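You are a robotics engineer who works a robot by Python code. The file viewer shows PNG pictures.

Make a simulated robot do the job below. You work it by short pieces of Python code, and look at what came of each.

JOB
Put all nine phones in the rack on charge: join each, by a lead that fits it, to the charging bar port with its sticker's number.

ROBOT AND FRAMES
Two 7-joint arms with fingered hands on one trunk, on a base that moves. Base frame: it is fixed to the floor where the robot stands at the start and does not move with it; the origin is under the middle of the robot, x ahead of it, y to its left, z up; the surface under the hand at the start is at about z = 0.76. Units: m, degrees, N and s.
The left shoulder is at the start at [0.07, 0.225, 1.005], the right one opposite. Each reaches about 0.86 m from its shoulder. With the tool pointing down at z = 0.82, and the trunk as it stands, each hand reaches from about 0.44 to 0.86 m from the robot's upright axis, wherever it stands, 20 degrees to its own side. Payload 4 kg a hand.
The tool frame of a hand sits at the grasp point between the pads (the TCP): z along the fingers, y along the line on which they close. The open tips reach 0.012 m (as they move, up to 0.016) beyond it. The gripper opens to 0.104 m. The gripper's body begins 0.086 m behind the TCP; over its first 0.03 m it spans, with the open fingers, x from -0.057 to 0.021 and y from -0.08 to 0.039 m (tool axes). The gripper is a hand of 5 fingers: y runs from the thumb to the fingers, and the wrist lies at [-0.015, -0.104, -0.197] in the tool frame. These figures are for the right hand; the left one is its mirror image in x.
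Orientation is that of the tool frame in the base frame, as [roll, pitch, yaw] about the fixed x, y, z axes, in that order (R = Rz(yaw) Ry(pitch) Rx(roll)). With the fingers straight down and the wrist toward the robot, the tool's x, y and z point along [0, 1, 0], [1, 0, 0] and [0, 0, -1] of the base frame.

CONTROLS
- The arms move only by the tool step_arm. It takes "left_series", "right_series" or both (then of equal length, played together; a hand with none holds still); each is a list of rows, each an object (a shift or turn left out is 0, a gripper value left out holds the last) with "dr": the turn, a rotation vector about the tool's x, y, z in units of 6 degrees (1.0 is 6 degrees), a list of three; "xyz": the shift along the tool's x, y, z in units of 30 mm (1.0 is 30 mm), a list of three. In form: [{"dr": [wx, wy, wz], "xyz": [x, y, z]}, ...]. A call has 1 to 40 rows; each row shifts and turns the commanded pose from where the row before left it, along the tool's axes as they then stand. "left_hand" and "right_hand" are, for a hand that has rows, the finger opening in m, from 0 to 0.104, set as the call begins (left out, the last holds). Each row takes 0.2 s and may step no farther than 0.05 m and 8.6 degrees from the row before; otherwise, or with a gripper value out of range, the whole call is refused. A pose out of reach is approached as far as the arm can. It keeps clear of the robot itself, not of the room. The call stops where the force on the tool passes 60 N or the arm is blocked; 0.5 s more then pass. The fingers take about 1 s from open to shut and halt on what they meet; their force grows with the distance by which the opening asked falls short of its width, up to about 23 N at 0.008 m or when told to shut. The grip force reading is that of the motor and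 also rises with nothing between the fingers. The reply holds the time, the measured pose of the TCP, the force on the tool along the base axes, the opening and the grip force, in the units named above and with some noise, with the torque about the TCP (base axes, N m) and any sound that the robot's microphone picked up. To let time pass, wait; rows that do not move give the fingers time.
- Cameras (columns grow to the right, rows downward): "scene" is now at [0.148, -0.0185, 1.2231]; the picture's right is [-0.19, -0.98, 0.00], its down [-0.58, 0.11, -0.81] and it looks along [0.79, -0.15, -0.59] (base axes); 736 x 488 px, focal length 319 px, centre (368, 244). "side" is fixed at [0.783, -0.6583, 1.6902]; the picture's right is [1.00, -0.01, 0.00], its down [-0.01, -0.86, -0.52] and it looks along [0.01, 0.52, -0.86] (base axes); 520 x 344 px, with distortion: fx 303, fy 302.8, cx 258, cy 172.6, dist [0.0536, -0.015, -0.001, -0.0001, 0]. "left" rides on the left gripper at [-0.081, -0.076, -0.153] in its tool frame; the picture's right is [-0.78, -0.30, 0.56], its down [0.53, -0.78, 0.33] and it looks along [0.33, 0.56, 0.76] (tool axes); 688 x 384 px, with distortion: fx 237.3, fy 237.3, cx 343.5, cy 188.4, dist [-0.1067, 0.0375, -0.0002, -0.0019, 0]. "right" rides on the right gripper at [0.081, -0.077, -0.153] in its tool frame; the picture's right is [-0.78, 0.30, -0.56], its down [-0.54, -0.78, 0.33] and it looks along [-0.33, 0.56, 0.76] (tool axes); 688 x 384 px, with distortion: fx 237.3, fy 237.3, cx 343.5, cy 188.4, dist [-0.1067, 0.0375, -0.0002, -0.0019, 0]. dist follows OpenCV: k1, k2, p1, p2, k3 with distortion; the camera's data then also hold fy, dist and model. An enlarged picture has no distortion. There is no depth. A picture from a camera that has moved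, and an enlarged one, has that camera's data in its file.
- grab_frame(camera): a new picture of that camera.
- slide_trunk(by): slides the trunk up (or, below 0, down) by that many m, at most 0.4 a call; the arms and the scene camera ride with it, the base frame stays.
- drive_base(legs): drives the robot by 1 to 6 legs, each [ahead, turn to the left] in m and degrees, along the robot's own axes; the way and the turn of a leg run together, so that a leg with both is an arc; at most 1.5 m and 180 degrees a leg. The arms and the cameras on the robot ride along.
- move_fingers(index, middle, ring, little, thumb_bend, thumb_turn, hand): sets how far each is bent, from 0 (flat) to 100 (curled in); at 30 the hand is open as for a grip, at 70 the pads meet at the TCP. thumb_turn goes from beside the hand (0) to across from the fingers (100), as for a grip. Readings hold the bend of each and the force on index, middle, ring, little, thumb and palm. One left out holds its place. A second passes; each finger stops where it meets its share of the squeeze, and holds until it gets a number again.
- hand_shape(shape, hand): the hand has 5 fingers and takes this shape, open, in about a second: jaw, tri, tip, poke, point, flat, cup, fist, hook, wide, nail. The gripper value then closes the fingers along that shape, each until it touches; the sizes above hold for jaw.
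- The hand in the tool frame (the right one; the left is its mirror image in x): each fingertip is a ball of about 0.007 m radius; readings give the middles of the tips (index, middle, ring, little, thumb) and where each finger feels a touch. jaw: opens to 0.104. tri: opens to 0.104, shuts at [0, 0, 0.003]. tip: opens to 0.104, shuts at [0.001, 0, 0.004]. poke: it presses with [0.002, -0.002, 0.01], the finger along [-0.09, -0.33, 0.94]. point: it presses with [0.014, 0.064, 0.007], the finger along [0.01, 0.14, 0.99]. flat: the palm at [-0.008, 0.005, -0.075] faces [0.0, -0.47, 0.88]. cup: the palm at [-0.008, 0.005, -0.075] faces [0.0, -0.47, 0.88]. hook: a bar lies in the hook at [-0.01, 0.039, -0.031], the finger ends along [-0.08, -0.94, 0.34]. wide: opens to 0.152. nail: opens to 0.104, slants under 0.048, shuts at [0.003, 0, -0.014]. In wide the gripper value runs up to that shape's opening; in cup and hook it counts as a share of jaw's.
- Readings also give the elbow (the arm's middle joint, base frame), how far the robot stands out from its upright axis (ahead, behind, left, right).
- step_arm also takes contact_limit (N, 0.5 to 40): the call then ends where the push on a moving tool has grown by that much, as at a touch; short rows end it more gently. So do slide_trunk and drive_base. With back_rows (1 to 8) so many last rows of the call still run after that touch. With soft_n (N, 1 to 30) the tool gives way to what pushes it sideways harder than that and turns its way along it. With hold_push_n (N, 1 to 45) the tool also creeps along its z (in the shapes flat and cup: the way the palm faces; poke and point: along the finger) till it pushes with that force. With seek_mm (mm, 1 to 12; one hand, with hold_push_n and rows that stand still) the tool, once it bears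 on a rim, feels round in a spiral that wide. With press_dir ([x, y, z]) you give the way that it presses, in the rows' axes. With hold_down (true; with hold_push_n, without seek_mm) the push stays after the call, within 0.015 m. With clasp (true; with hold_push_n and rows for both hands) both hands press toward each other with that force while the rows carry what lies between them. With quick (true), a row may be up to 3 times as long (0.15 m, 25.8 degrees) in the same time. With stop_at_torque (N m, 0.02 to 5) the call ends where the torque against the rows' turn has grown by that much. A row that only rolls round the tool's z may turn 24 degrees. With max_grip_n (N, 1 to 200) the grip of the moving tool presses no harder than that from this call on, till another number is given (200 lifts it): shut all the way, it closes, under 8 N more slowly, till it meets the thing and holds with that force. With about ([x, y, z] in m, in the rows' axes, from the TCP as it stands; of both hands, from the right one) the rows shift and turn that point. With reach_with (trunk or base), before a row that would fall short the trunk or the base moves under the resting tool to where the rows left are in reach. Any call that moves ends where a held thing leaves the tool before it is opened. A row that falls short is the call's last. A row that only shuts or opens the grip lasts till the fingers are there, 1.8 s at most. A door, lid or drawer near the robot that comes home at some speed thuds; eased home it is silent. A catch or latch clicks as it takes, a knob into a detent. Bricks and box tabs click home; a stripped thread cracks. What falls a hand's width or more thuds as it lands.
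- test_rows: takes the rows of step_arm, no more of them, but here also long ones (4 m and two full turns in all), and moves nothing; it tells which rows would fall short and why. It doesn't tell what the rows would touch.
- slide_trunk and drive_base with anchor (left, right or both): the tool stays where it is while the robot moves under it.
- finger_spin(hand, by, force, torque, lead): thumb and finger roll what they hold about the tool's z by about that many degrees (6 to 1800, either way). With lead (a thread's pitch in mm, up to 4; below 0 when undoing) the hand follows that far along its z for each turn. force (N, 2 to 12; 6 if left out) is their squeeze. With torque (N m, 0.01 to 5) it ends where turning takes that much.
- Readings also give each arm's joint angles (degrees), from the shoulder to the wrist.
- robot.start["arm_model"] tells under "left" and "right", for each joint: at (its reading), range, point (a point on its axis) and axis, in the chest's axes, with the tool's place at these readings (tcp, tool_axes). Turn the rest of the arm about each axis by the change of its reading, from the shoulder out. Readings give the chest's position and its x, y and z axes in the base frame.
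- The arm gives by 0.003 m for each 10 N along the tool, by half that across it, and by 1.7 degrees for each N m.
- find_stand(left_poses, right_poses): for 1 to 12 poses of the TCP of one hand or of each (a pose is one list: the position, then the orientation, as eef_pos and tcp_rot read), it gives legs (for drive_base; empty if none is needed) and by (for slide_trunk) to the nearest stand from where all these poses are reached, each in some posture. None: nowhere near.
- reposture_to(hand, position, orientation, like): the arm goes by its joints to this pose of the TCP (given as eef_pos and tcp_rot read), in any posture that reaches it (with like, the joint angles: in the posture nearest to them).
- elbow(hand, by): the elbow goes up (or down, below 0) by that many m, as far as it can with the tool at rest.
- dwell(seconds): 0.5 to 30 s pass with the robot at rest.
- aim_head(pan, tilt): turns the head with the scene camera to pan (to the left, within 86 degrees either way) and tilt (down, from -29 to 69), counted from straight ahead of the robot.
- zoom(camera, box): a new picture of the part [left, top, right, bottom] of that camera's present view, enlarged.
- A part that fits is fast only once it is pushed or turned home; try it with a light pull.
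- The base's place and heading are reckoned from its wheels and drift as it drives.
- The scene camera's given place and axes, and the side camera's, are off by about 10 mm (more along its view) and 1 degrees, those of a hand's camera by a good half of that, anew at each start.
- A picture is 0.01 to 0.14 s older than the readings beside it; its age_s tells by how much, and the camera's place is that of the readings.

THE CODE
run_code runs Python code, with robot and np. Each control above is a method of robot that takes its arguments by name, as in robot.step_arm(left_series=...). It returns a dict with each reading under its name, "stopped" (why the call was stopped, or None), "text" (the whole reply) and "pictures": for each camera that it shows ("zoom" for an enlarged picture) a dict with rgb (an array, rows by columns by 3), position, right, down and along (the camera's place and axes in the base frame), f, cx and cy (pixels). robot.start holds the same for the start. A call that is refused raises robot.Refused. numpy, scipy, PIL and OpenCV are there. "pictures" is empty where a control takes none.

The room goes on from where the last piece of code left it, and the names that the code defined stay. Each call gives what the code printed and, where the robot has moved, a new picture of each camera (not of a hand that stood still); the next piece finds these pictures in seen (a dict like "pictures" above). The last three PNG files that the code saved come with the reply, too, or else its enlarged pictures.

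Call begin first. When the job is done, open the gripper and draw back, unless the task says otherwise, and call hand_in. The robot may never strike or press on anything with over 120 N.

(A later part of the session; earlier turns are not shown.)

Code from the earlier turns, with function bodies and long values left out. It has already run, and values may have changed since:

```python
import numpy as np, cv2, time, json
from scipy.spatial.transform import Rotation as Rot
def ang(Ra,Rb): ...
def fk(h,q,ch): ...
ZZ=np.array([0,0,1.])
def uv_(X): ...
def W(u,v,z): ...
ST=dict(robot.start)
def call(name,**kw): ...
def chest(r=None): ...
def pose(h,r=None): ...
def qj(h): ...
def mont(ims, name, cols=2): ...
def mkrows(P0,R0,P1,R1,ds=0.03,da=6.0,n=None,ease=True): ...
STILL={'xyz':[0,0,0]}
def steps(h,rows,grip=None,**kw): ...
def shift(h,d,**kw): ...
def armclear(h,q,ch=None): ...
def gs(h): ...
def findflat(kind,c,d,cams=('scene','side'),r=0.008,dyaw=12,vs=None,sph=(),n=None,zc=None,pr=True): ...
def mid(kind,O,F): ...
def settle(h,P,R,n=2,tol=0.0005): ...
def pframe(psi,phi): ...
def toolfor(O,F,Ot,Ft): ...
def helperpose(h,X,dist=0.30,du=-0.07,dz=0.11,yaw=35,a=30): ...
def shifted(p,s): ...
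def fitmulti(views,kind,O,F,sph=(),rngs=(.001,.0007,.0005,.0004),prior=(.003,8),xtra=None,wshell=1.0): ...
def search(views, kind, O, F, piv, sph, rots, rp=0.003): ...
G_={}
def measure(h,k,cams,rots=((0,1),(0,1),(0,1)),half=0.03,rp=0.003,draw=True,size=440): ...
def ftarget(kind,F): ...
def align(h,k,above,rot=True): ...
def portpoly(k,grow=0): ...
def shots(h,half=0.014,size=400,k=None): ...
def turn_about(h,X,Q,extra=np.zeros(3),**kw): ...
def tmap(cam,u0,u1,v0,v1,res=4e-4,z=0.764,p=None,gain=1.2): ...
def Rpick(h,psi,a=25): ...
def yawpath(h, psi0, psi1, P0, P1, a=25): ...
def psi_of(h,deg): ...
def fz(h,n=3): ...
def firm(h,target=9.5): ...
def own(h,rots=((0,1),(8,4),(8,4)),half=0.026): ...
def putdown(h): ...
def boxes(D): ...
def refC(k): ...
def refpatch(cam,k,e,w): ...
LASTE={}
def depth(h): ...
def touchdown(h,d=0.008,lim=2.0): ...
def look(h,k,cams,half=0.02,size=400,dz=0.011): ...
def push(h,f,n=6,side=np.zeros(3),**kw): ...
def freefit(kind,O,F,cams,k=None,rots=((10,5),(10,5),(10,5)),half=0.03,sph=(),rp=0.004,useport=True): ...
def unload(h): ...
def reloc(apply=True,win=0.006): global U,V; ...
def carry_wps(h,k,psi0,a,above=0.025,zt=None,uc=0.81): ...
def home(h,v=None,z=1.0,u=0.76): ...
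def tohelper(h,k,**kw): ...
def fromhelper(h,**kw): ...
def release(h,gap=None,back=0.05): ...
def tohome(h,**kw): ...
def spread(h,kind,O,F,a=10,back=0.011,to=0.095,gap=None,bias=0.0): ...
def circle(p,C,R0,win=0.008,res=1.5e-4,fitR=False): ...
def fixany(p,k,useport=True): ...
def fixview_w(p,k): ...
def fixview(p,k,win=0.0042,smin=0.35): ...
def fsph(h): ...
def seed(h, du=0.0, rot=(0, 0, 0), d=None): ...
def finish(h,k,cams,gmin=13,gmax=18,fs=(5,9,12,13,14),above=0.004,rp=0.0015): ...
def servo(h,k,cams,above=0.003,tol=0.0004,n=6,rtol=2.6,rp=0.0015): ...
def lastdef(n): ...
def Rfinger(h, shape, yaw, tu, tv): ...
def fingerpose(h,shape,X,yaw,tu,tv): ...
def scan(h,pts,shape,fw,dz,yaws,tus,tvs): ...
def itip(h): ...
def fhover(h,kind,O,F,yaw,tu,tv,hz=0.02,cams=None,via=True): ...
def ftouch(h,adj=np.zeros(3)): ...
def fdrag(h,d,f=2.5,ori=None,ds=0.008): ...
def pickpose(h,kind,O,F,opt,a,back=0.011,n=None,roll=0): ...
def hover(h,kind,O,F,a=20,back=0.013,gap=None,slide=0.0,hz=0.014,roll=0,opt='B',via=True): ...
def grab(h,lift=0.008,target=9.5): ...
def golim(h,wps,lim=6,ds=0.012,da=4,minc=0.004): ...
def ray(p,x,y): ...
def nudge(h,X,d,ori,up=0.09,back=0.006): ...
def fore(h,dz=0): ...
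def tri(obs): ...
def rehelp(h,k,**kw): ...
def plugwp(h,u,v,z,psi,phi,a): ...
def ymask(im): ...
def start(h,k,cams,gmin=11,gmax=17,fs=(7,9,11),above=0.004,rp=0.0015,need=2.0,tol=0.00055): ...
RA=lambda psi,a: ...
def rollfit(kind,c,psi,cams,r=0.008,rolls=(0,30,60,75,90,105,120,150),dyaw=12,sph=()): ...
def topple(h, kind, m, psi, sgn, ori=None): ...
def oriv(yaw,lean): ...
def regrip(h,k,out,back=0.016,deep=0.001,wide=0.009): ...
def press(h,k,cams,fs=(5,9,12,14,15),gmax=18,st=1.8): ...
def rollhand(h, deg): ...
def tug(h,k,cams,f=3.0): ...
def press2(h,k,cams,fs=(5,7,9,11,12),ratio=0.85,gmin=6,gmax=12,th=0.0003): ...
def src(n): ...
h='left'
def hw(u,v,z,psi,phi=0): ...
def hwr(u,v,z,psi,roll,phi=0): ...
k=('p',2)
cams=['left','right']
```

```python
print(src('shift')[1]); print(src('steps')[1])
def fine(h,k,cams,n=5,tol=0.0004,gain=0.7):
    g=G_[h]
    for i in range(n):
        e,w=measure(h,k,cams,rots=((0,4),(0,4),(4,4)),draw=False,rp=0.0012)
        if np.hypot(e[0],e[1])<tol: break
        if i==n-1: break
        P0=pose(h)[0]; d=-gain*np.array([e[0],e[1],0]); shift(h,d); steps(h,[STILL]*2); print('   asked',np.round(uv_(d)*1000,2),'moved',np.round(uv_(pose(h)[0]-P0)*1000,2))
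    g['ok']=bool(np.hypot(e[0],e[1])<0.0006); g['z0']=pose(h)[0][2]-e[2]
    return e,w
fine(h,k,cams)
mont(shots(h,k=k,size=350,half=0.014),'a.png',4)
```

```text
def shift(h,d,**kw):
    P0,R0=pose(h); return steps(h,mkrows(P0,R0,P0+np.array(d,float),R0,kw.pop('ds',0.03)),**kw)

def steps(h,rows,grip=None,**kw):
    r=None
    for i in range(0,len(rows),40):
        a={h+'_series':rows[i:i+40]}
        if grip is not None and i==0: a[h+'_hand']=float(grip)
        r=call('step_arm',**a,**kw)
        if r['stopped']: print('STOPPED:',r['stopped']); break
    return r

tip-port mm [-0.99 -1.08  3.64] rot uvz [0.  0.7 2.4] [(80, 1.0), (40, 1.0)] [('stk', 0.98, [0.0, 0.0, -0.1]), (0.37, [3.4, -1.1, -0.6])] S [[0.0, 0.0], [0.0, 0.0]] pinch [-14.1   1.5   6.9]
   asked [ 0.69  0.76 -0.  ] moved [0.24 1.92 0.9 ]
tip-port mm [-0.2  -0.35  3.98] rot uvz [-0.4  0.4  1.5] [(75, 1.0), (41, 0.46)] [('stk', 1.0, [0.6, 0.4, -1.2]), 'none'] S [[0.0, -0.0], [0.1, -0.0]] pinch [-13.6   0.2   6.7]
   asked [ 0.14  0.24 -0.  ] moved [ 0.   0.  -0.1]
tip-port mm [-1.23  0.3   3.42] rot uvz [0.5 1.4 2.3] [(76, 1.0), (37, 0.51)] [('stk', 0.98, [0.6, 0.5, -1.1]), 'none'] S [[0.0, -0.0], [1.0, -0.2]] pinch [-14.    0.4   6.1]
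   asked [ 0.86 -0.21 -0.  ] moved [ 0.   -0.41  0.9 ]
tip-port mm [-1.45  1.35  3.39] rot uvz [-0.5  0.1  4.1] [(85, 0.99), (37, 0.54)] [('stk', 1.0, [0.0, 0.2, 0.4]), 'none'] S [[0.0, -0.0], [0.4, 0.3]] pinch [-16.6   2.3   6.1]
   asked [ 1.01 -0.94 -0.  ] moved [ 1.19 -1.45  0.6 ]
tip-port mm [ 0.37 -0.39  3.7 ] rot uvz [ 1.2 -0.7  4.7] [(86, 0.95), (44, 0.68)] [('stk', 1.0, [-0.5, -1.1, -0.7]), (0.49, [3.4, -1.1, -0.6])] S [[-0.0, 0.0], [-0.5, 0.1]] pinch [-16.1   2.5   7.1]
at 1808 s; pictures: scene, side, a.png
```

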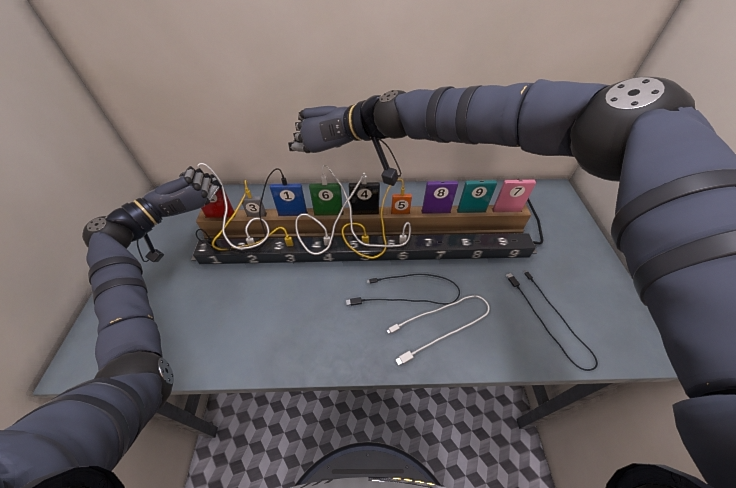

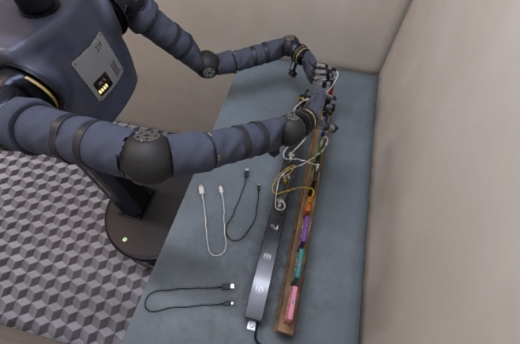

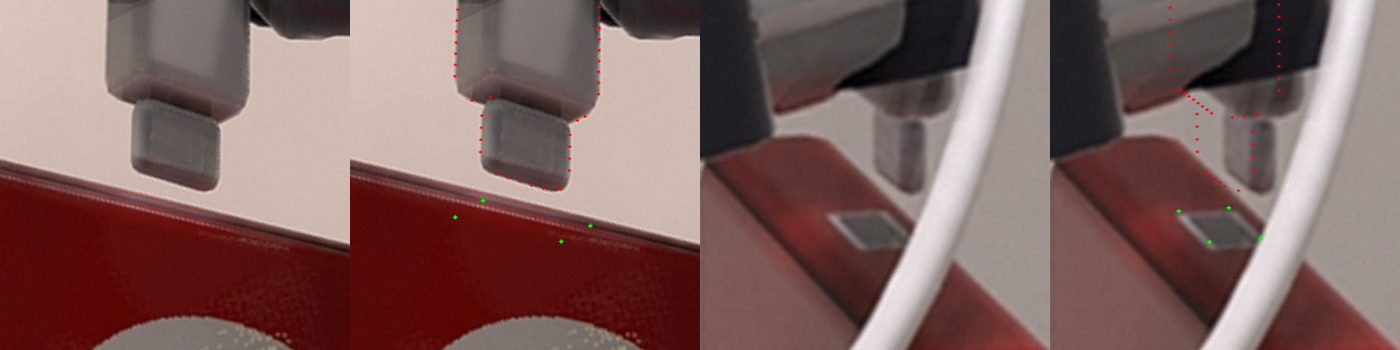

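```python
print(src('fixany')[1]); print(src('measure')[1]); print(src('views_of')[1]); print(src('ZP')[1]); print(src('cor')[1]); print(LASTE.get((k,'right')))
seed(h,du=0.0022)
measure(h,k,cams,rots=((0,4),(0,4),(4,4)),draw=False,rp=0.0012)
mont(shots(h,k=k,size=350,half=0.014),'a.png',4)
```

```text
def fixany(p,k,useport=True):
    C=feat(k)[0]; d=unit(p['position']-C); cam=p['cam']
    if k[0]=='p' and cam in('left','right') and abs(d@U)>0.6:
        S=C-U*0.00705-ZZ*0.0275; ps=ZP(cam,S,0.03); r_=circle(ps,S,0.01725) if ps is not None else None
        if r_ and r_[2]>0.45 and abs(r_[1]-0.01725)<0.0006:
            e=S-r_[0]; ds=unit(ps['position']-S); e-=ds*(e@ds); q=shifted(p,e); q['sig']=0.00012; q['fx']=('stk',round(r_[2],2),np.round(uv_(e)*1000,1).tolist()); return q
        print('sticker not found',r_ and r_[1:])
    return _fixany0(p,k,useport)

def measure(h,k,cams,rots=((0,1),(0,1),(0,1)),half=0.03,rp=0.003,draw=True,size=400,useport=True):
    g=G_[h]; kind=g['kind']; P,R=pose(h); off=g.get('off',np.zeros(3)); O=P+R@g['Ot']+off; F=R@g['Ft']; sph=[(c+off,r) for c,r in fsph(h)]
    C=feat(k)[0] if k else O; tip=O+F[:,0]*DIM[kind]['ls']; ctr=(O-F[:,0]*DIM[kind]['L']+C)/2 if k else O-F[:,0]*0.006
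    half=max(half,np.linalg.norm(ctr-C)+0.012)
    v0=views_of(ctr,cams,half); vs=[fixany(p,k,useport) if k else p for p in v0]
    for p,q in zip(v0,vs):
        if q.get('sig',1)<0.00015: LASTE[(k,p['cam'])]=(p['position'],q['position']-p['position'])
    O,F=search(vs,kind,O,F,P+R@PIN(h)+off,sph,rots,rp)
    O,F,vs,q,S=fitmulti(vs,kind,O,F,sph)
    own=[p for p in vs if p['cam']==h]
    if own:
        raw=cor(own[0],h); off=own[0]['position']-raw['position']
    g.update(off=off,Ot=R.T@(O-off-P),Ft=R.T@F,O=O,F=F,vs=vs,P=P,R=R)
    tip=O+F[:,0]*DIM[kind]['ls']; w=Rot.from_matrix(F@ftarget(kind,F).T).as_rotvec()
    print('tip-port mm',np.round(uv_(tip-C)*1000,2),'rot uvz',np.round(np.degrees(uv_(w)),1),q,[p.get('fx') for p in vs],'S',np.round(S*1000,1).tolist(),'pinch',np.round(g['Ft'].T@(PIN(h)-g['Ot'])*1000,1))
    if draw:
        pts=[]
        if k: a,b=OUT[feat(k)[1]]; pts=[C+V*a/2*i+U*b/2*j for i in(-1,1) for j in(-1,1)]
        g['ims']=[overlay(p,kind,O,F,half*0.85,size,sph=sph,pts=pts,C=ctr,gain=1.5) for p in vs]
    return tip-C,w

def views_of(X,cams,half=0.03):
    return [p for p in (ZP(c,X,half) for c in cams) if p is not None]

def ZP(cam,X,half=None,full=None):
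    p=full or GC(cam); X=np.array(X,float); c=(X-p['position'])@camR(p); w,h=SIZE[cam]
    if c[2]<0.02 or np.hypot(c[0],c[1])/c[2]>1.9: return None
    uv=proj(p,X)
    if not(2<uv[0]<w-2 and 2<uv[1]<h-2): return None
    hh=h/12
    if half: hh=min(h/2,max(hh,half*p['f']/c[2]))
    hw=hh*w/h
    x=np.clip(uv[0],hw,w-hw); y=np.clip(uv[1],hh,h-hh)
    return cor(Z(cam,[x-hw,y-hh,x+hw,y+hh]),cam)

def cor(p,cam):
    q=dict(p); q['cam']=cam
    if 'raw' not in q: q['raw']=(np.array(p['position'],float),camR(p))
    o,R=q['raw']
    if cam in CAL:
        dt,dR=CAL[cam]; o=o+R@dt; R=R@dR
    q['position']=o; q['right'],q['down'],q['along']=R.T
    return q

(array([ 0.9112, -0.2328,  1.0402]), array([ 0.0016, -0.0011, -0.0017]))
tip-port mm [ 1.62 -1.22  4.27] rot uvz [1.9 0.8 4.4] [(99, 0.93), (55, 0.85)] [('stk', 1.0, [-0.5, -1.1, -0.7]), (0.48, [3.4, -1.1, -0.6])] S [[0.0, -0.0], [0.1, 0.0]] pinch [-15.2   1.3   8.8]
at 1808 s; pictures: a.png
```

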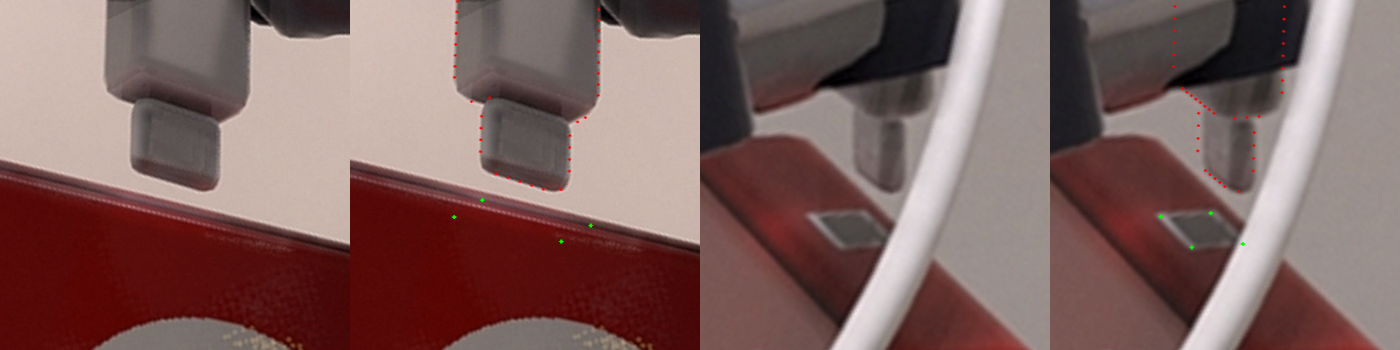

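```python
code='''
_fixany1=globals().get('_fixany1') or fixany
FXC={}
def fixany(p,k,useport=True):
    q=_fixany1(p,k,useport); key=(k,p['cam']); fx=q.get('fx')
    good=isinstance(fx,tuple) and (fx[0]=='stk' or (isinstance(fx[0],float) and fx[0]>=0.44))
    if good and fx[0]!='stk': FXC[key]=(np.array(p['position']),q['position']-p['position'])
    elif not good and key in FXC and np.linalg.norm(FXC[key][0]-p['position'])<0.0008:
        q=shifted(p,FXC[key][1]); q['sig']=0.00016; q['fx']='cached'
    return q

def fine(h,k,cams,n=5,tol=0.0004,gain=0.7,rp=0.0018):
    g=G_[h]
    for i in range(n):
        e,w=measure(h,k,cams,rots=((0,4),(0,4),(4,4)),draw=False,rp=rp)
        if np.hypot(e[0],e[1])<tol or i==n-1: break
        P0=pose(h)[0]; d=-gain*np.array([e[0],e[1],0]); shift(h,d); steps(h,[STILL]*2); print('   asked',np.round(uv_(d)*1000,2),'moved',np.round(uv_(pose(h)[0]-P0)*1000,2))
    g['ok']=bool(np.hypot(e[0],e[1])<0.0006); g['z0']=pose(h)[0][2]-e[2]
    return e,w
'''
open('lib44.py','w').write(code); exec(code,globals())
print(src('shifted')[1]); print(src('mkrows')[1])
measure(h,k,cams,rots=((0,4),(0,4),(4,4)),draw=False,rp=0.0012); print(FXC)
P0,R0=pose(h); P,R=align(h,k,0.0035,rot=True); print(uv_(P-P0)*1000,ang(R0,R))
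steps(h,mkrows(P0,R0,P,R,0.008,4)+[STILL]*3)
measure(h,k,cams,rots=((0,4),(0,4),(4,4)),draw=False,rp=0.002)
mont(shots(h,k=k,size=350,half=0.014),'a.png',4)
```

```text
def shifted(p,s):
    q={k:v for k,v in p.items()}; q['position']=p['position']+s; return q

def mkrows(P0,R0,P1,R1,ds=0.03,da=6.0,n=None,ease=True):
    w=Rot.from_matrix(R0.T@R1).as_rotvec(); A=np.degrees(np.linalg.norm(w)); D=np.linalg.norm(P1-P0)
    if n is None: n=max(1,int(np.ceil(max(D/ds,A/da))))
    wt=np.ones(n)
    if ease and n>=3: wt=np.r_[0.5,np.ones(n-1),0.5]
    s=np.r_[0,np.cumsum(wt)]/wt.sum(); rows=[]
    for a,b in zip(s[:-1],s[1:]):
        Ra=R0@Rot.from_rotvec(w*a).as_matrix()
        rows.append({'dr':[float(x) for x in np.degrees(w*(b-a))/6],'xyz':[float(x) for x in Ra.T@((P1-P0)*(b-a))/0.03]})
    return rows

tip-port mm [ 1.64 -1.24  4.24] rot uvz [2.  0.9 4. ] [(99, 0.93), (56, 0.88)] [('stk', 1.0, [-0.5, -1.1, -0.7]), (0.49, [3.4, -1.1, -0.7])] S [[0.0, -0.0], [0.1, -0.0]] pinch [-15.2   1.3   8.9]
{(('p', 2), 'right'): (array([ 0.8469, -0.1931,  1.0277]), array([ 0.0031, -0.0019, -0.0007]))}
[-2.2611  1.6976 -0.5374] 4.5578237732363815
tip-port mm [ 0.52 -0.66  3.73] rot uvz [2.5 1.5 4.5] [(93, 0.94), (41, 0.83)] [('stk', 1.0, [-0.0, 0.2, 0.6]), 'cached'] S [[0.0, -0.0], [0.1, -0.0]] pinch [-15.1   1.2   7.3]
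at 1809 s; pictures: scene, side, a.png
```

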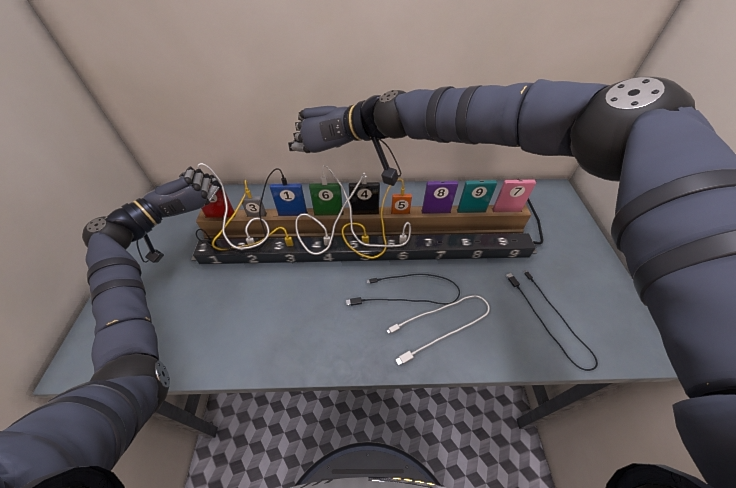

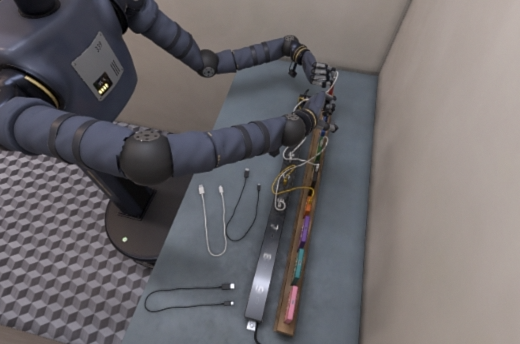

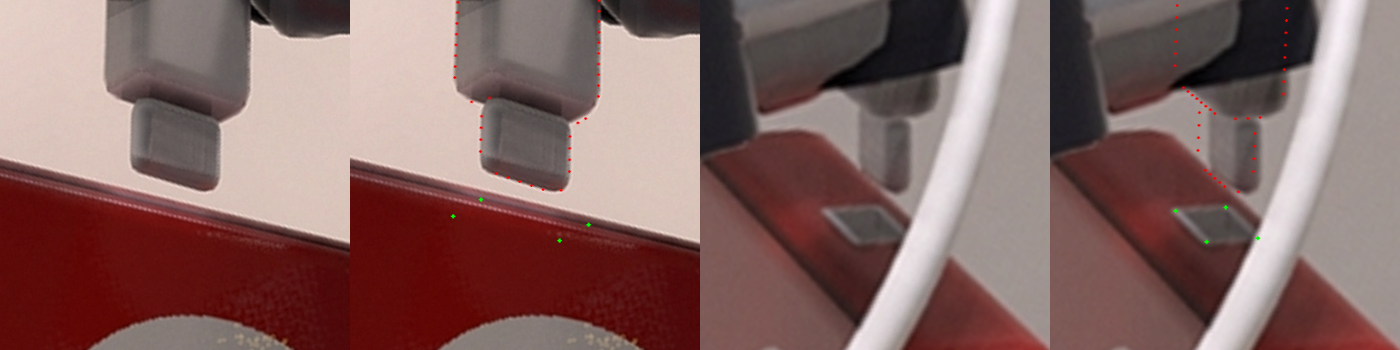

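```python
print(ST.get('text','')[:1500])
print(np.round(qj(h),1)); print([j['range'] for j in robot.start['arm_model']['left']['joints']] if 'joints' in robot.start['arm_model']['left'] else robot.start['arm_model']['left'].keys())
P1,R1=pose(h); print(np.round(uv_(P1-P0)*1000,2),ang(R0,R1),ang(R,R1), uv_(ST['left_elbow']))
```

```text
time_s: 1809.0
left_eef_pos: [1.0549, 0.1592, 0.9456]
left_tcp_rot: [66.0, -87.4, 96.3]
left_ft_force: [-0.7, -0.1, -0.2]
left_mean force: [0.21, -0.03, 0.08]
left_moment: [-0.02, 0.02, -0.03]
left_finger_gap: 0.0061
left_grip_force: 6.7
left_shape: nail
left_bend: [75.0, 100.0, 100.0, 100.0, 50.0, 100.0]
left_finger forces: [6.0, 0.0, 0.0, 0.0, 6.1, 0.0]
left_fingertips: [[-0.004, 0.0098, -0.0122], [0.0078, -0.0025, -0.0594], [0.0245, -0.0042, -0.0645], [0.0367, -0.0053, -0.0697], [-0.0029, -0.013, -0.0151]]
left_touch: [[-0.0013, 0.0036, -0.0107], -, -, -, [-0.0015, -0.0077, -0.0106]]
left_joint angles: [29.5, 16.7, 25.5, 62.8, 90.9, -69.7, -172.7]
left_elbow: [0.5997, 0.2412, 0.9388]
right_eef_pos: [1.0012, -0.0886, 1.0271]
right_tcp_rot: [179.4, 60.1, -170.5]
right_ft_force: [-0.4, -0.6, -0.7]
right_mean force: [-0.1, 0.32, -0.02]
right_moment: [-0.04, -0.06, 0.0]
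right_finger_gap: 0.0228
right_grip_force: 0.0
right_shape: nail
right_bend: [71.0, 93.0, 95.0, 96.0, 50.0, 100.0]
right_finger forces: [0.0, 0.1, 0.0, 0.1, 0.1, 0.0]
right_fingertips: [[0.0031, 0.0187, -0.0131], [-0.0086, -0.0046, -0.0471], [-0.0246, -0.0084, -0.0544], [-0.0356, -0.0072, -0.061], [0.0026, -0.0193, -0.0138]]
right_joint angles: [97.1, 8.3, -118.0, 61.7, 4.9, 17.0, 27.7]
right_elbow: [0.6002, -0.3646, 1.2348]
left joints allow a turn about the tool's z of: [0.0, -120.0]
trunk travel left (down, up): [-0.699, 0.241]
robot x, y, heading: [0.2829, -0.0148, -14.9]
stands out: [0.731, 0.27, 0.538, 0.3
[  29.5   16.7   25.5   62.8   90.9  -69.7 -172.7]
dict_keys(['at', 'range', 'point', 'axis', 'slides', 'tcp', 'tool_axes'])
[ 0.17 -0.68 -1.9 ] 0.26106596130805687 4.732214756387844 [0.5227 0.3803 0.9388]
at 1809 s; pictures: none, as the robot has not moved
```

```python
print(robot.start['arm_model']['left']['range'])
shift(h,ZZ*0.008); call('elbow',hand='left',by=0.05); print(np.round(qj(h),1),uv_(ST['left_elbow']),armclear(h,qj(h)))
measure(h,k,cams,rots=((4,4),(4,4),(8,4)),rp=0.003,draw=False)
mont(shots(h,k=k,size=350,half=0.018),'a.png',4)
```

```text
[[-66.0, 170.0], [-23.0, 147.0], [-147.0, 147.0], [2.0, 144.0], [-164.0, 164.0], [-115.0, 115.0], [-172.0, 172.0]]
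[  27.1   24.1   13.7   63.9  103.1  -62.3 -172. ] [0.5081 0.415  0.947 ] ((0.0301, 'pip_i', 'ph2'), array([0.9828, 0.4132, 0.9554]))
tip-port mm [ 0.72 -0.72 11.72] rot uvz [1.9 0.5 3.7] [(85, 0.91), (72, 0.92)] [('stk', 1.0, [-0.1, -0.4, -0.8]), 'cached'] S [[-0.0, 0.0], [-0.0, 0.0]] pinch [-15.4   0.3   8.4]
at 1810 s; pictures: scene, left, side, a.png
```

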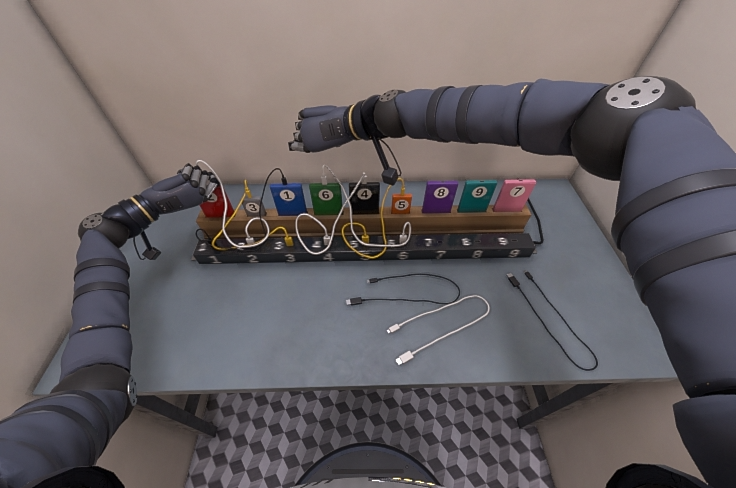

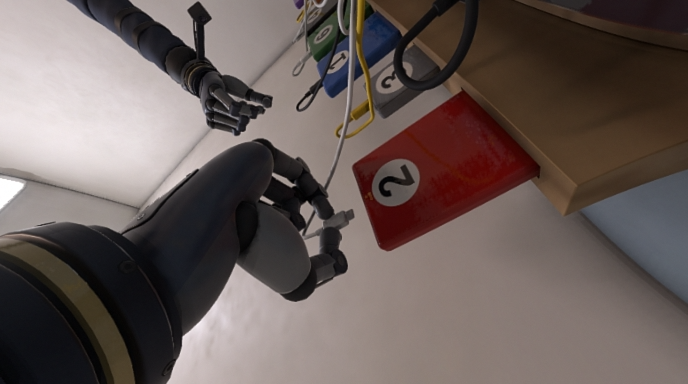

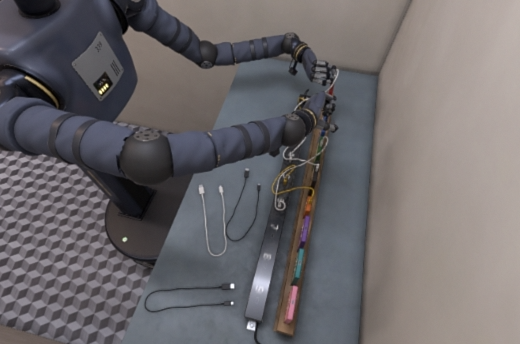

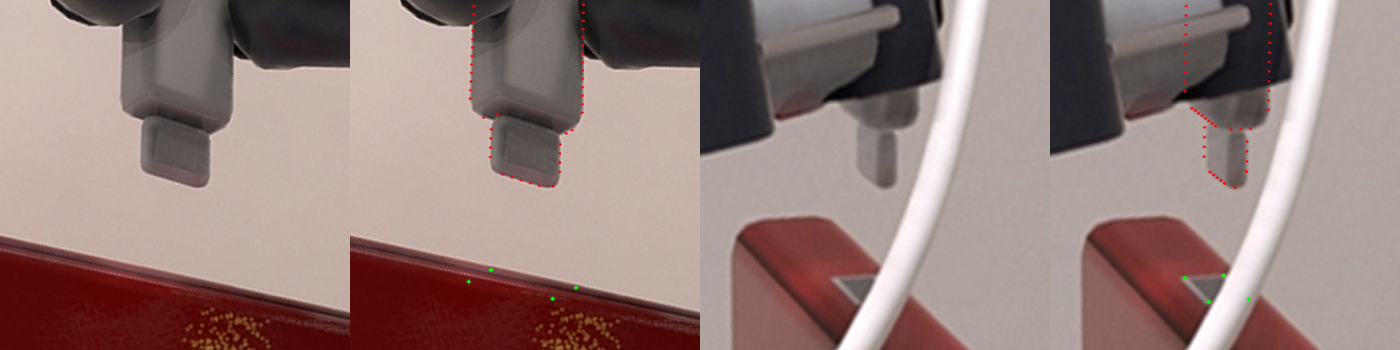

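```python
for i in range(4):
    r=call('elbow',hand='left',by=0.04); e_=uv_(ST['left_elbow']); print(np.round(qj(h),1),e_,armclear(h,qj(h)),r['stopped'])
    if e_[1]>0.55 or qj(h)[6]>-160: break
```

```text
[  27.2   24.    13.8   63.7  103.1  -62.4 -172.2] [0.5081 0.415  0.947 ] ((0.0298, 'pip_i', 'ph2'), array([0.9832, 0.4132, 0.9552])) None
[  27.2   24.    13.8   63.7  103.   -62.4 -172.2] [0.5081 0.415  0.947 ] ((0.0295, 'pip_i', 'ph2'), array([0.9831, 0.4132, 0.9549])) None
[  27.2   24.    13.8   63.7  103.   -62.4 -172.2] [0.5081 0.415  0.947 ] ((0.0295, 'pip_i', 'ph2'), array([0.9831, 0.4131, 0.9549])) None
[  27.2   24.    13.8   63.7  103.   -62.4 -172.2] [0.5081 0.415  0.947 ] ((0.0295, 'pip_i', 'ph2'), array([0.9831, 0.4131, 0.9549])) None
at 1812 s; pictures: scene, side
```

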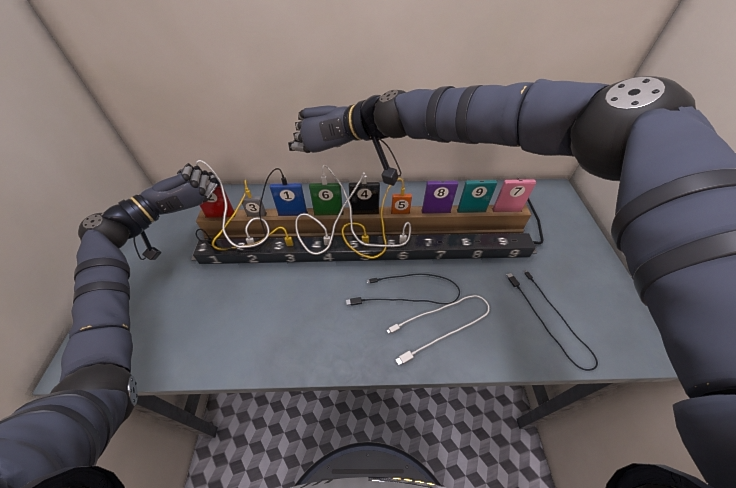

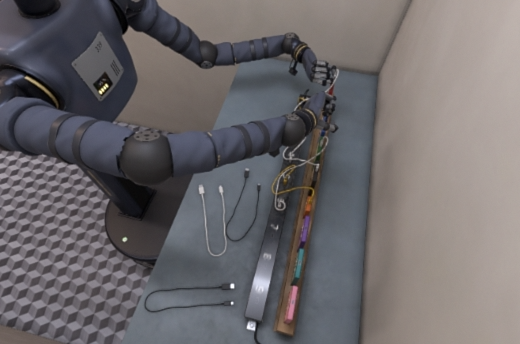

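```python
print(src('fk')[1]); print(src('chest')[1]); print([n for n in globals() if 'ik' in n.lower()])
from scipy.optimize import least_squares
P1,R1=pose(h); q0=qj(h); ch=chest()
def solve(h,P,R,q0,ch,fix):
    def res(x):
        q=np.array(x); Pp,Rr,pts,_=fk(h,q,ch)
        return np.r_[(Pp-P)*1000,np.degrees(Rot.from_matrix(Rr@R.T).as_rotvec())*3,(q[2]-fix)*0.5]
    s=least_squares(res,q0); q=s.x; return q,s.cost,uv_(fk(h,q,ch)[2][3])
print(ch)
```

```text
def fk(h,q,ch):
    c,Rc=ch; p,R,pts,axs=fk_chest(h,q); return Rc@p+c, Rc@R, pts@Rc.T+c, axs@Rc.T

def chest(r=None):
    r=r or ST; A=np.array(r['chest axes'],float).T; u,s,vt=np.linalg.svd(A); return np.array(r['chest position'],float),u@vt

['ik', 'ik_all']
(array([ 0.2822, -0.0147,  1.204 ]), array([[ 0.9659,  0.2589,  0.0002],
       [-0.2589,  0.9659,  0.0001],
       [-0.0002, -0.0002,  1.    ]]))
at 1812 s; pictures: none, as the robot has not moved
```

```python
for dz in (0.05,0,-0.05,-0.1,-0.15):
    ch2=(ch[0]+ZZ*dz,ch[1]); q=q0.copy()
    for f in (40,25,10,-5,-20,-40,-60):
        q,cst,el=solve(h,P1,R1,q,ch2,f); print(dz,f,np.round(q,0),round(cst,2),el)
```

```text
0.05 40 [  34.   11.   40.   54.   78.  -79. -182.] 0.0 [0.5458 0.3485 0.9966]
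0.05 25 [  30.   17.   25.   54.   94.  -70. -181.] 0.0 [0.524  0.3813 0.992 ]
0.05 10 [  27.   25.   10.   54.  110.  -62. -183.] 0.0 [0.5077 0.4167 0.9981]
0.05 -5 [  27.   32.   -5.   54.  128.  -55. -187.] 0.0 [0.4986 0.4499 1.0132]
0.05 -20 [  29.   39.  -20.   54.  145.  -50. -194.] 0.0 [0.4964 0.4774 1.034 ]
0.05 -40 [  34.   46.  -40.   54.  168.  -47. -204.] 0.0 [0.5017 0.5034 1.0646]
0.05 -60 [  42.   50.  -60.   54.  189.  -47. -215.] 0.0 [0.5126 0.5183 1.0943]
0 40 [  35.    9.   40.   64.   75.  -80. -172.] 0.0 [0.5499 0.3406 0.9478]
0 25 [  30.   17.   25.   64.   91.  -70. -171.] 0.0 [0.523  0.3818 0.9416]
0 10 [  27.   26.   10.   64.  107.  -60. -173.] 0.0 [0.5023 0.4259 0.95  ]
0 -5 [  26.   35.   -5.   64.  125.  -51. -178.] 0.0 [0.4905 0.4661 0.9706]
0 -20 [  28.   43.  -20.   64.  144.  -45. -186.] 0.0 [0.4871 0.4976 0.9976]
0 -40 [  35.   51.  -40.   64.  168.  -41. -199.] 0.0 [0.4917 0.5249 1.0348]
0 -60 [  45.   56.  -60.   64.  189.  -41. -211.] 0.0 [0.5018 0.5394 1.0685]
-0.05 40 [  37.    8.   40.   71.   72.  -82. -164.] 0.0 [0.56   0.3363 0.9049]
-0.05 25 [  31.   18.   25.   71.   87.  -71. -162.] 0.0 [0.529  0.3843 0.8966]
-0.05 10 [  28.   28.   10.   71.  104.  -59. -163.] 0.0 [0.5041 0.4355 0.9069]
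-0.05 -5 [  27.   39.   -5.   71.  122.  -49. -169.] 0.0 [0.4891 0.4807 0.9322]
-0.05 -20 [  30.   47.  -20.   71.  141.  -42. -178.] 0.0 [0.4838 0.5142 0.9643]
-0.05 -40 [  37.   55.  -40.   71.  166.  -37. -192.] 0.0 [0.4863 0.5411 1.006 ]
-0.05 -60 [  48.   60.  -60.   71.  187.  -37. -205.] 0.0 [0.4941 0.5543 1.0416]
-0.1 40 [  41.    8.   40.   76.   69.  -84. -157.] 0.0 [0.5746 0.3342 0.8675]
-0.1 25 [  34.   18.   25.   76.   84.  -72. -154.] 0.0 [0.5406 0.3875 0.8565]
-0.1 10 [  30.   30.   10.   76.  100.  -59. -155.] 0.0 [0.5117 0.4442 0.8677]
-0.1 -5 [  29.   41.   -5.   76.  118.  -47. -160.] 0.0 [0.493  0.493  0.8967]
-0.1 -20 [  32.   51.  -20.   76.  137.  -39. -169.] 0.0 [0.4848 0.5272 0.9324]
-0.1 -40 [  41.   59.  -40.   76.  162.  -34. -183.] 0.0 [0.4842 0.5528 0.9767]
-0.1 -60 [  52.   64.  -60.   76.  183.  -33. -197.] 0.0 [0.4889 0.5646 1.0128]
-0.15 40 [  45.    8.   40.   79.   65.  -87. -151.] 0.0 [0.5925 0.3332 0.8355]
-0.15 25 [  38.   19.   25.   79.   81.  -74. -147.] 0.0 [0.5568 0.3904 0.8212]
-0.15 10 [  34.   31.   10.   79.   97.  -60. -146.] 0.0 [0.5242 0.4512 0.832 ]
-0.15 -5 [  33.   44.   -5.   79.  114.  -47. -151.] 0.0 [0.5014 0.5021 0.8629]
-0.15 -20 [  36.   53.  -20.   79.  132.  -39. -159.] 0.0 [0.4896 0.5363 0.9008]
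-0.15 -40 [  45.   62.  -40.   79.  156.  -33. -173.] 0.0 [0.485  0.5606 0.946 ]
-0.15 -60 [  57.   66.  -60.   79.  176.  -31. -187.] 0.0 [0.4862 0.5712 0.9819]
at 1812 s; pictures: none, as the robot has not moved
```

```python
shift(h,ZZ*0.008); Pr0=pose('right')[0]
r=call('slide_trunk',by=-0.06,anchor='both'); print(r['stopped'],np.round(qj(h),1),uv_(ST['left_elbow']),armclear(h,qj(h)),armclear('right',qj('right')),pose('right')[0]-Pr0,chest()[0])
gs(h)
measure(h,k,cams,rots=((4,4),(4,4),(8,4)),rp=0.003,draw=True)
mont(G_[h]['ims'],'a.png',4)
```

```text
None [  28.4   27.6   11.7   72.4  101.   -60.  -160.4] [0.5095 0.4313 0.8995] ((0.0358, 'pip_i', 'ph2'), array([0.9831, 0.4129, 0.9622])) ((0.1131, 'pip_i', 'ph6'), array([0.9913, 0.158 , 1.0267])) [-0.0004 -0.0022  0.0005] [ 0.2822 -0.0152  1.1456]
gap 0.0061 motor 6.6 ff [6.1, 0.0, 0.1, 0.0, 6.0] tips [-0.004, 0.0098, -0.0122] [-0.0029, -0.013, -0.0151] touch ([-0.0011, 0.0043, -0.0108], [-0.0007, -0.0079, -0.0109]) F [0.0, 0.4, -0.4] z 0.9636
tip-port mm [ 0.28  0.07 20.49] rot uvz [ 0.6 -1.   3.4] [(93, 0.94), (39, 0.38)] [('stk', 1.0, [-0.1, -0.3, -0.8]), 'none'] S [[0.0, -0.0], [2.3, 0.2]] pinch [-15.2   2.8   6.4]
at 1815 s; pictures: scene, left, side, a.png
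```

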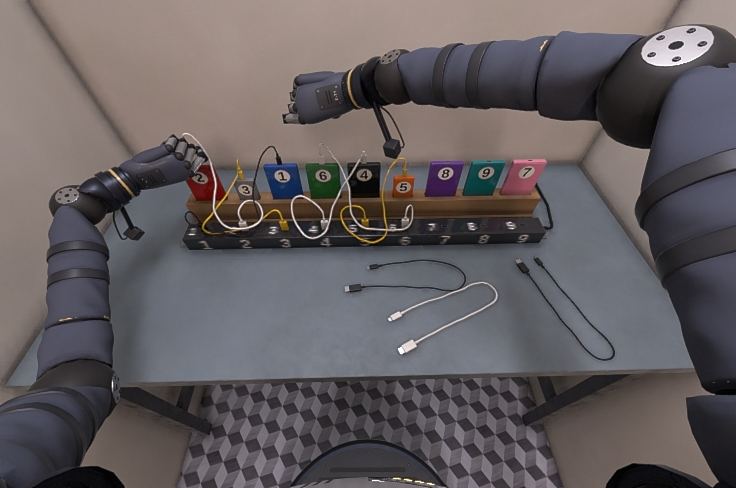

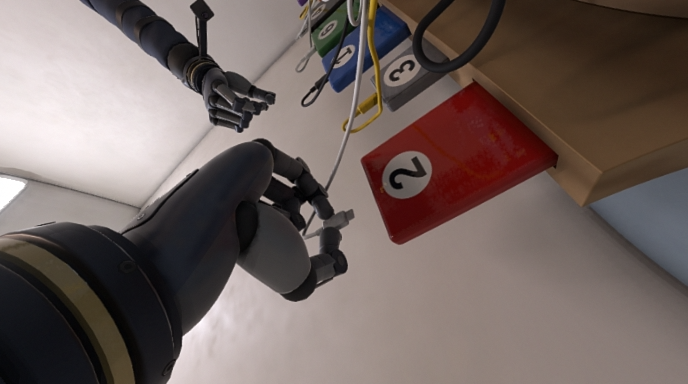

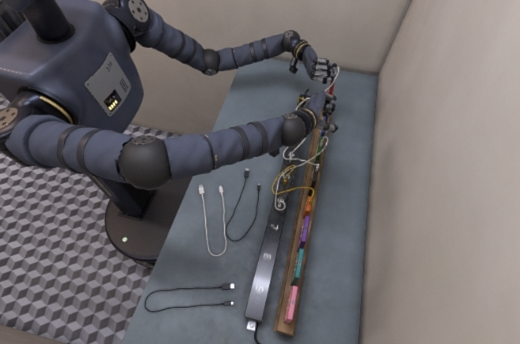

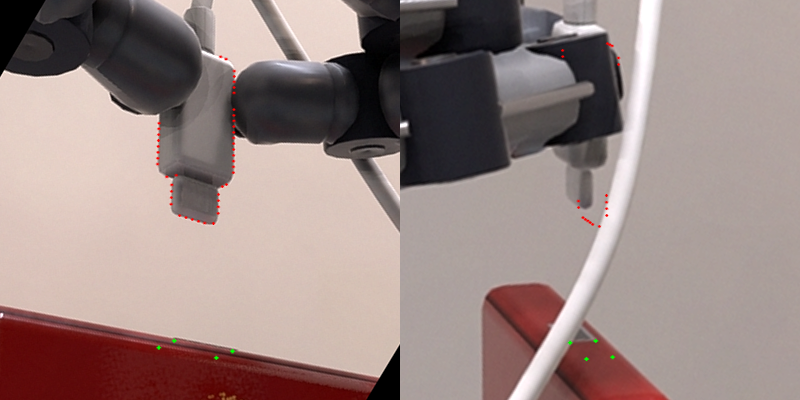

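```python
P0,R0=pose(h); P,R=align(h,k,0.007,rot=True); print(uv_(P-P0)*1000,ang(R0,R))
steps(h,mkrows(P0,R0,P,R,0.006,3)+[STILL]*2)
rehelp('right',k,du=-0.135,dz=0.11,dist=0.40,yaw=22)
measure(h,k,cams,rots=((4,4),(4,4),(8,4)),rp=0.003,draw=False)
mont(shots(h,k=k,size=350,half=0.016),'a.png',4); print(np.round(qj(h),1))
```

```text
[ -0.1271  -0.2757 -13.5814] 3.611622959119351
helper [0.9723 0.1524 1.0217]
tip-port mm [-2.2   1.18  5.05] rot uvz [2.8 2.8 3.7] [(91, 0.96), (38, 0.32)] [('stk', 1.0, [0.3, 0.6, 0.7]), (0.55, [2.2, -1.0, -1.1])] S [[0.0, -0.0], [0.1, 0.0]] pinch [-17.5   1.7   5.3]
[  29.8   27.8   11.6   67.8  102.9  -64.  -163.3]
at 1817 s; pictures: scene, right, left, side, a.png
```

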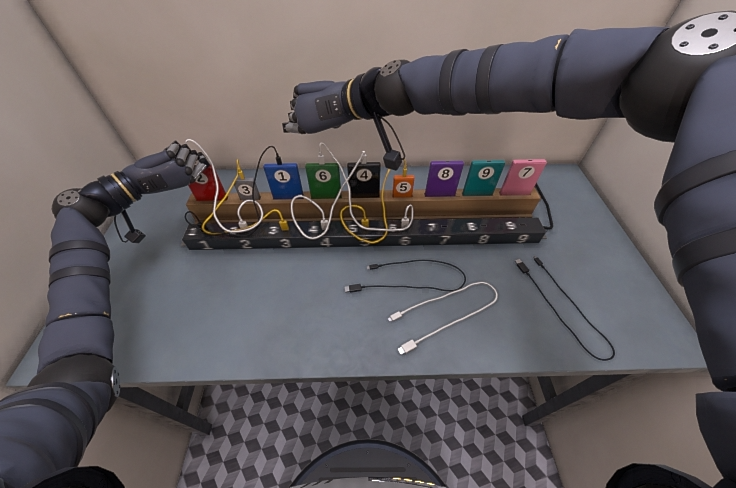

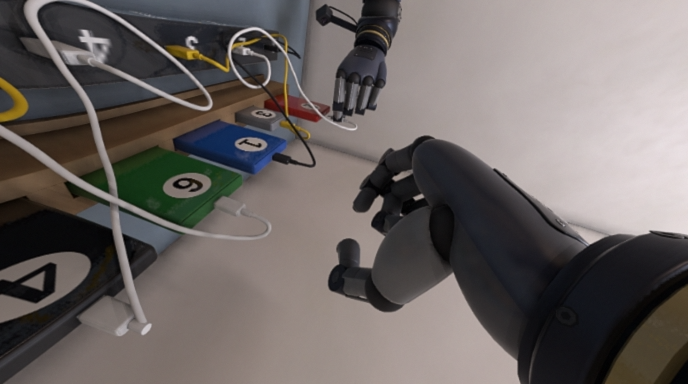

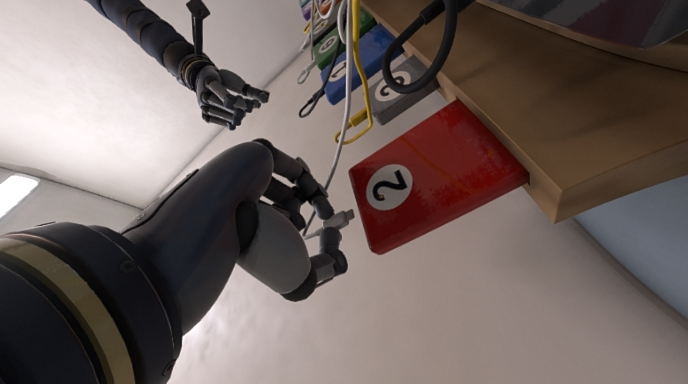

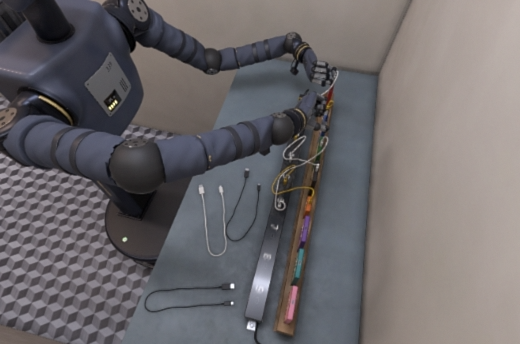

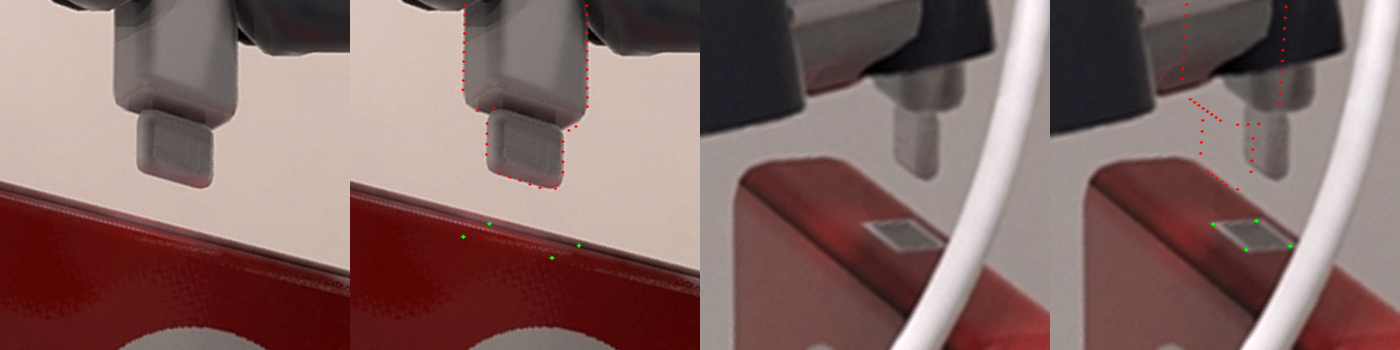

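```python
seed(h,du=0.0036,rot=(-2,-2,-2))
measure(h,k,cams,rots=((4,2),(4,2),(4,2)),rp=0.0012,draw=False)
mont(shots(h,k=k,size=350,half=0.016),'a.png',4)
```

```text
tip-port mm [ 0.7  -0.87  6.43] rot uvz [1.7 1.6 0.6] [(80, 0.99), (54, 0.96)] [('stk', 1.0, [0.3, 0.6, 0.7]), (0.54, [2.3, -1.0, -1.1])] S [[0.0, -0.0], [0.3, -0.0]] pinch [-16.    0.3   7.5]
at 1817 s; pictures: a.png
```

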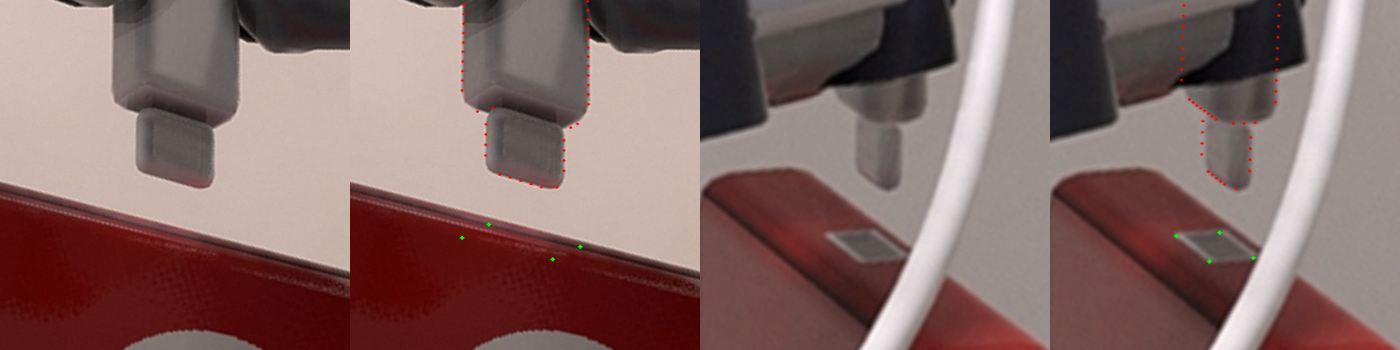

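```python
shift(h,W(-0.0005,0.0007,-0.003)); steps(h,[STILL]*2)
fine(h,k,cams,n=4,rp=0.0012); print(np.round(qj(h),1))
mont(shots(h,k=k,size=350,half=0.014),'a.png',4)
```

```text
tip-port mm [0.3  0.24 3.1 ] rot uvz [ 1.4  1.3 -0.8] [(81, 0.98), (57, 0.98)] [('stk', 1.0, [0.0, -0.0, -0.2]), 'cached'] S [[0.1, -0.0], [0.1, -0.0]] pinch [-15.5   0.3   7.4]
[  29.6   27.7   11.8   67.4  103.1  -64.2 -163.9]
at 1818 s; pictures: scene, left, side, a.png
```

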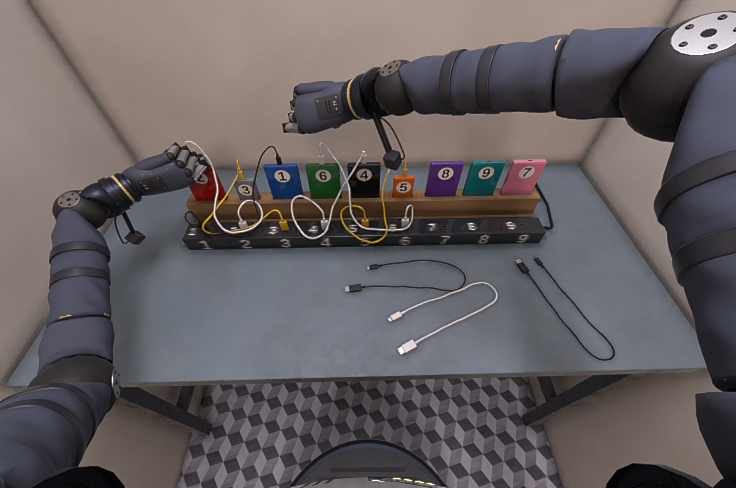

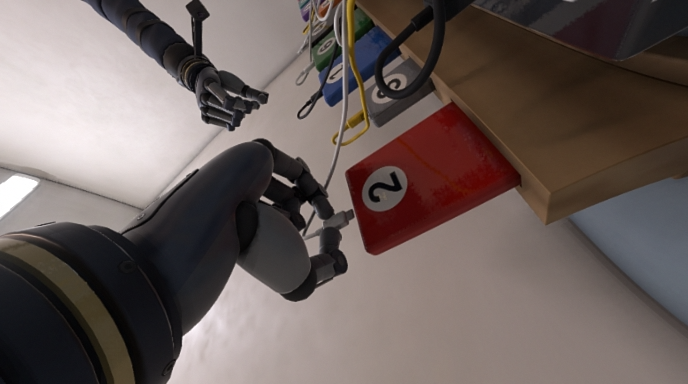

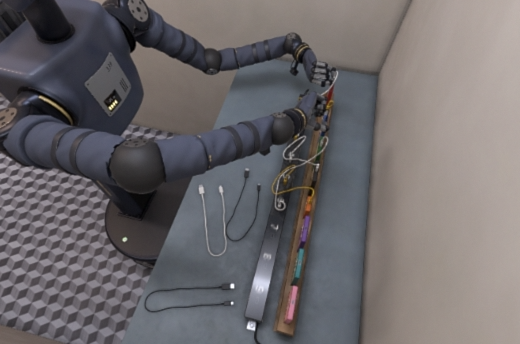

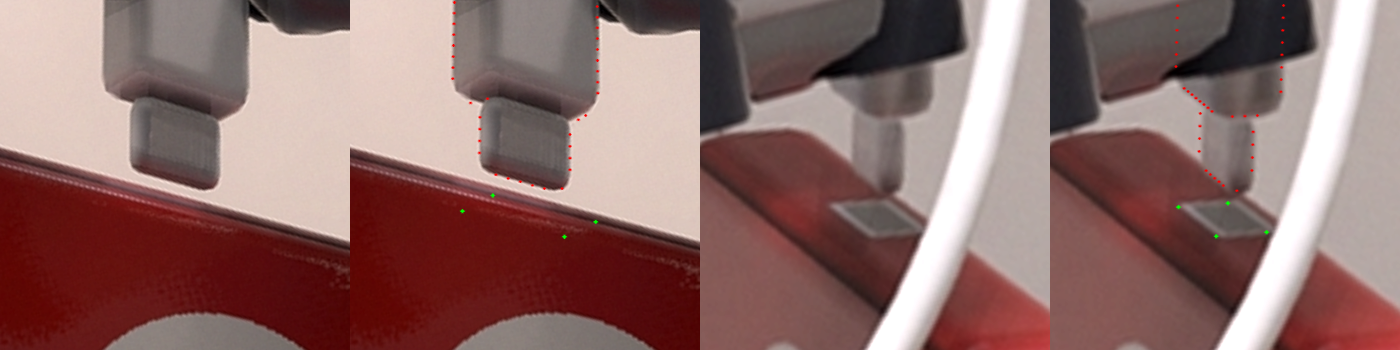

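```python
g=G_[h]; g['snap']=False
touchdown(h,0.008,2.5); ims=look(h,k,cams,size=300)
push(h,4,n=7,grip=0.0,max_grip_n=9.0); ims+=look(h,k,cams,size=300); gs(h)
mont(ims,'a.png',4)
```

```text
touchdown True hand depth 2.4 heard None
push 4 hand depth 3.2 F [-0.3  0.4  2.9] gap 0.0057 grip 8.5 heard None
gap 0.0057 motor 8.5 ff [7.6, 0.0, 0.0, 0.0, 8.4] tips [-0.0034, 0.0089, -0.0127] [-0.0029, -0.013, -0.0151] touch ([-0.0008, 0.0039, -0.0092], [-0.0025, -0.0078, -0.0107]) F [0.2, 1.1, 3.8] z 0.9397
at 1822 s; pictures: scene, left, side, a.png
```

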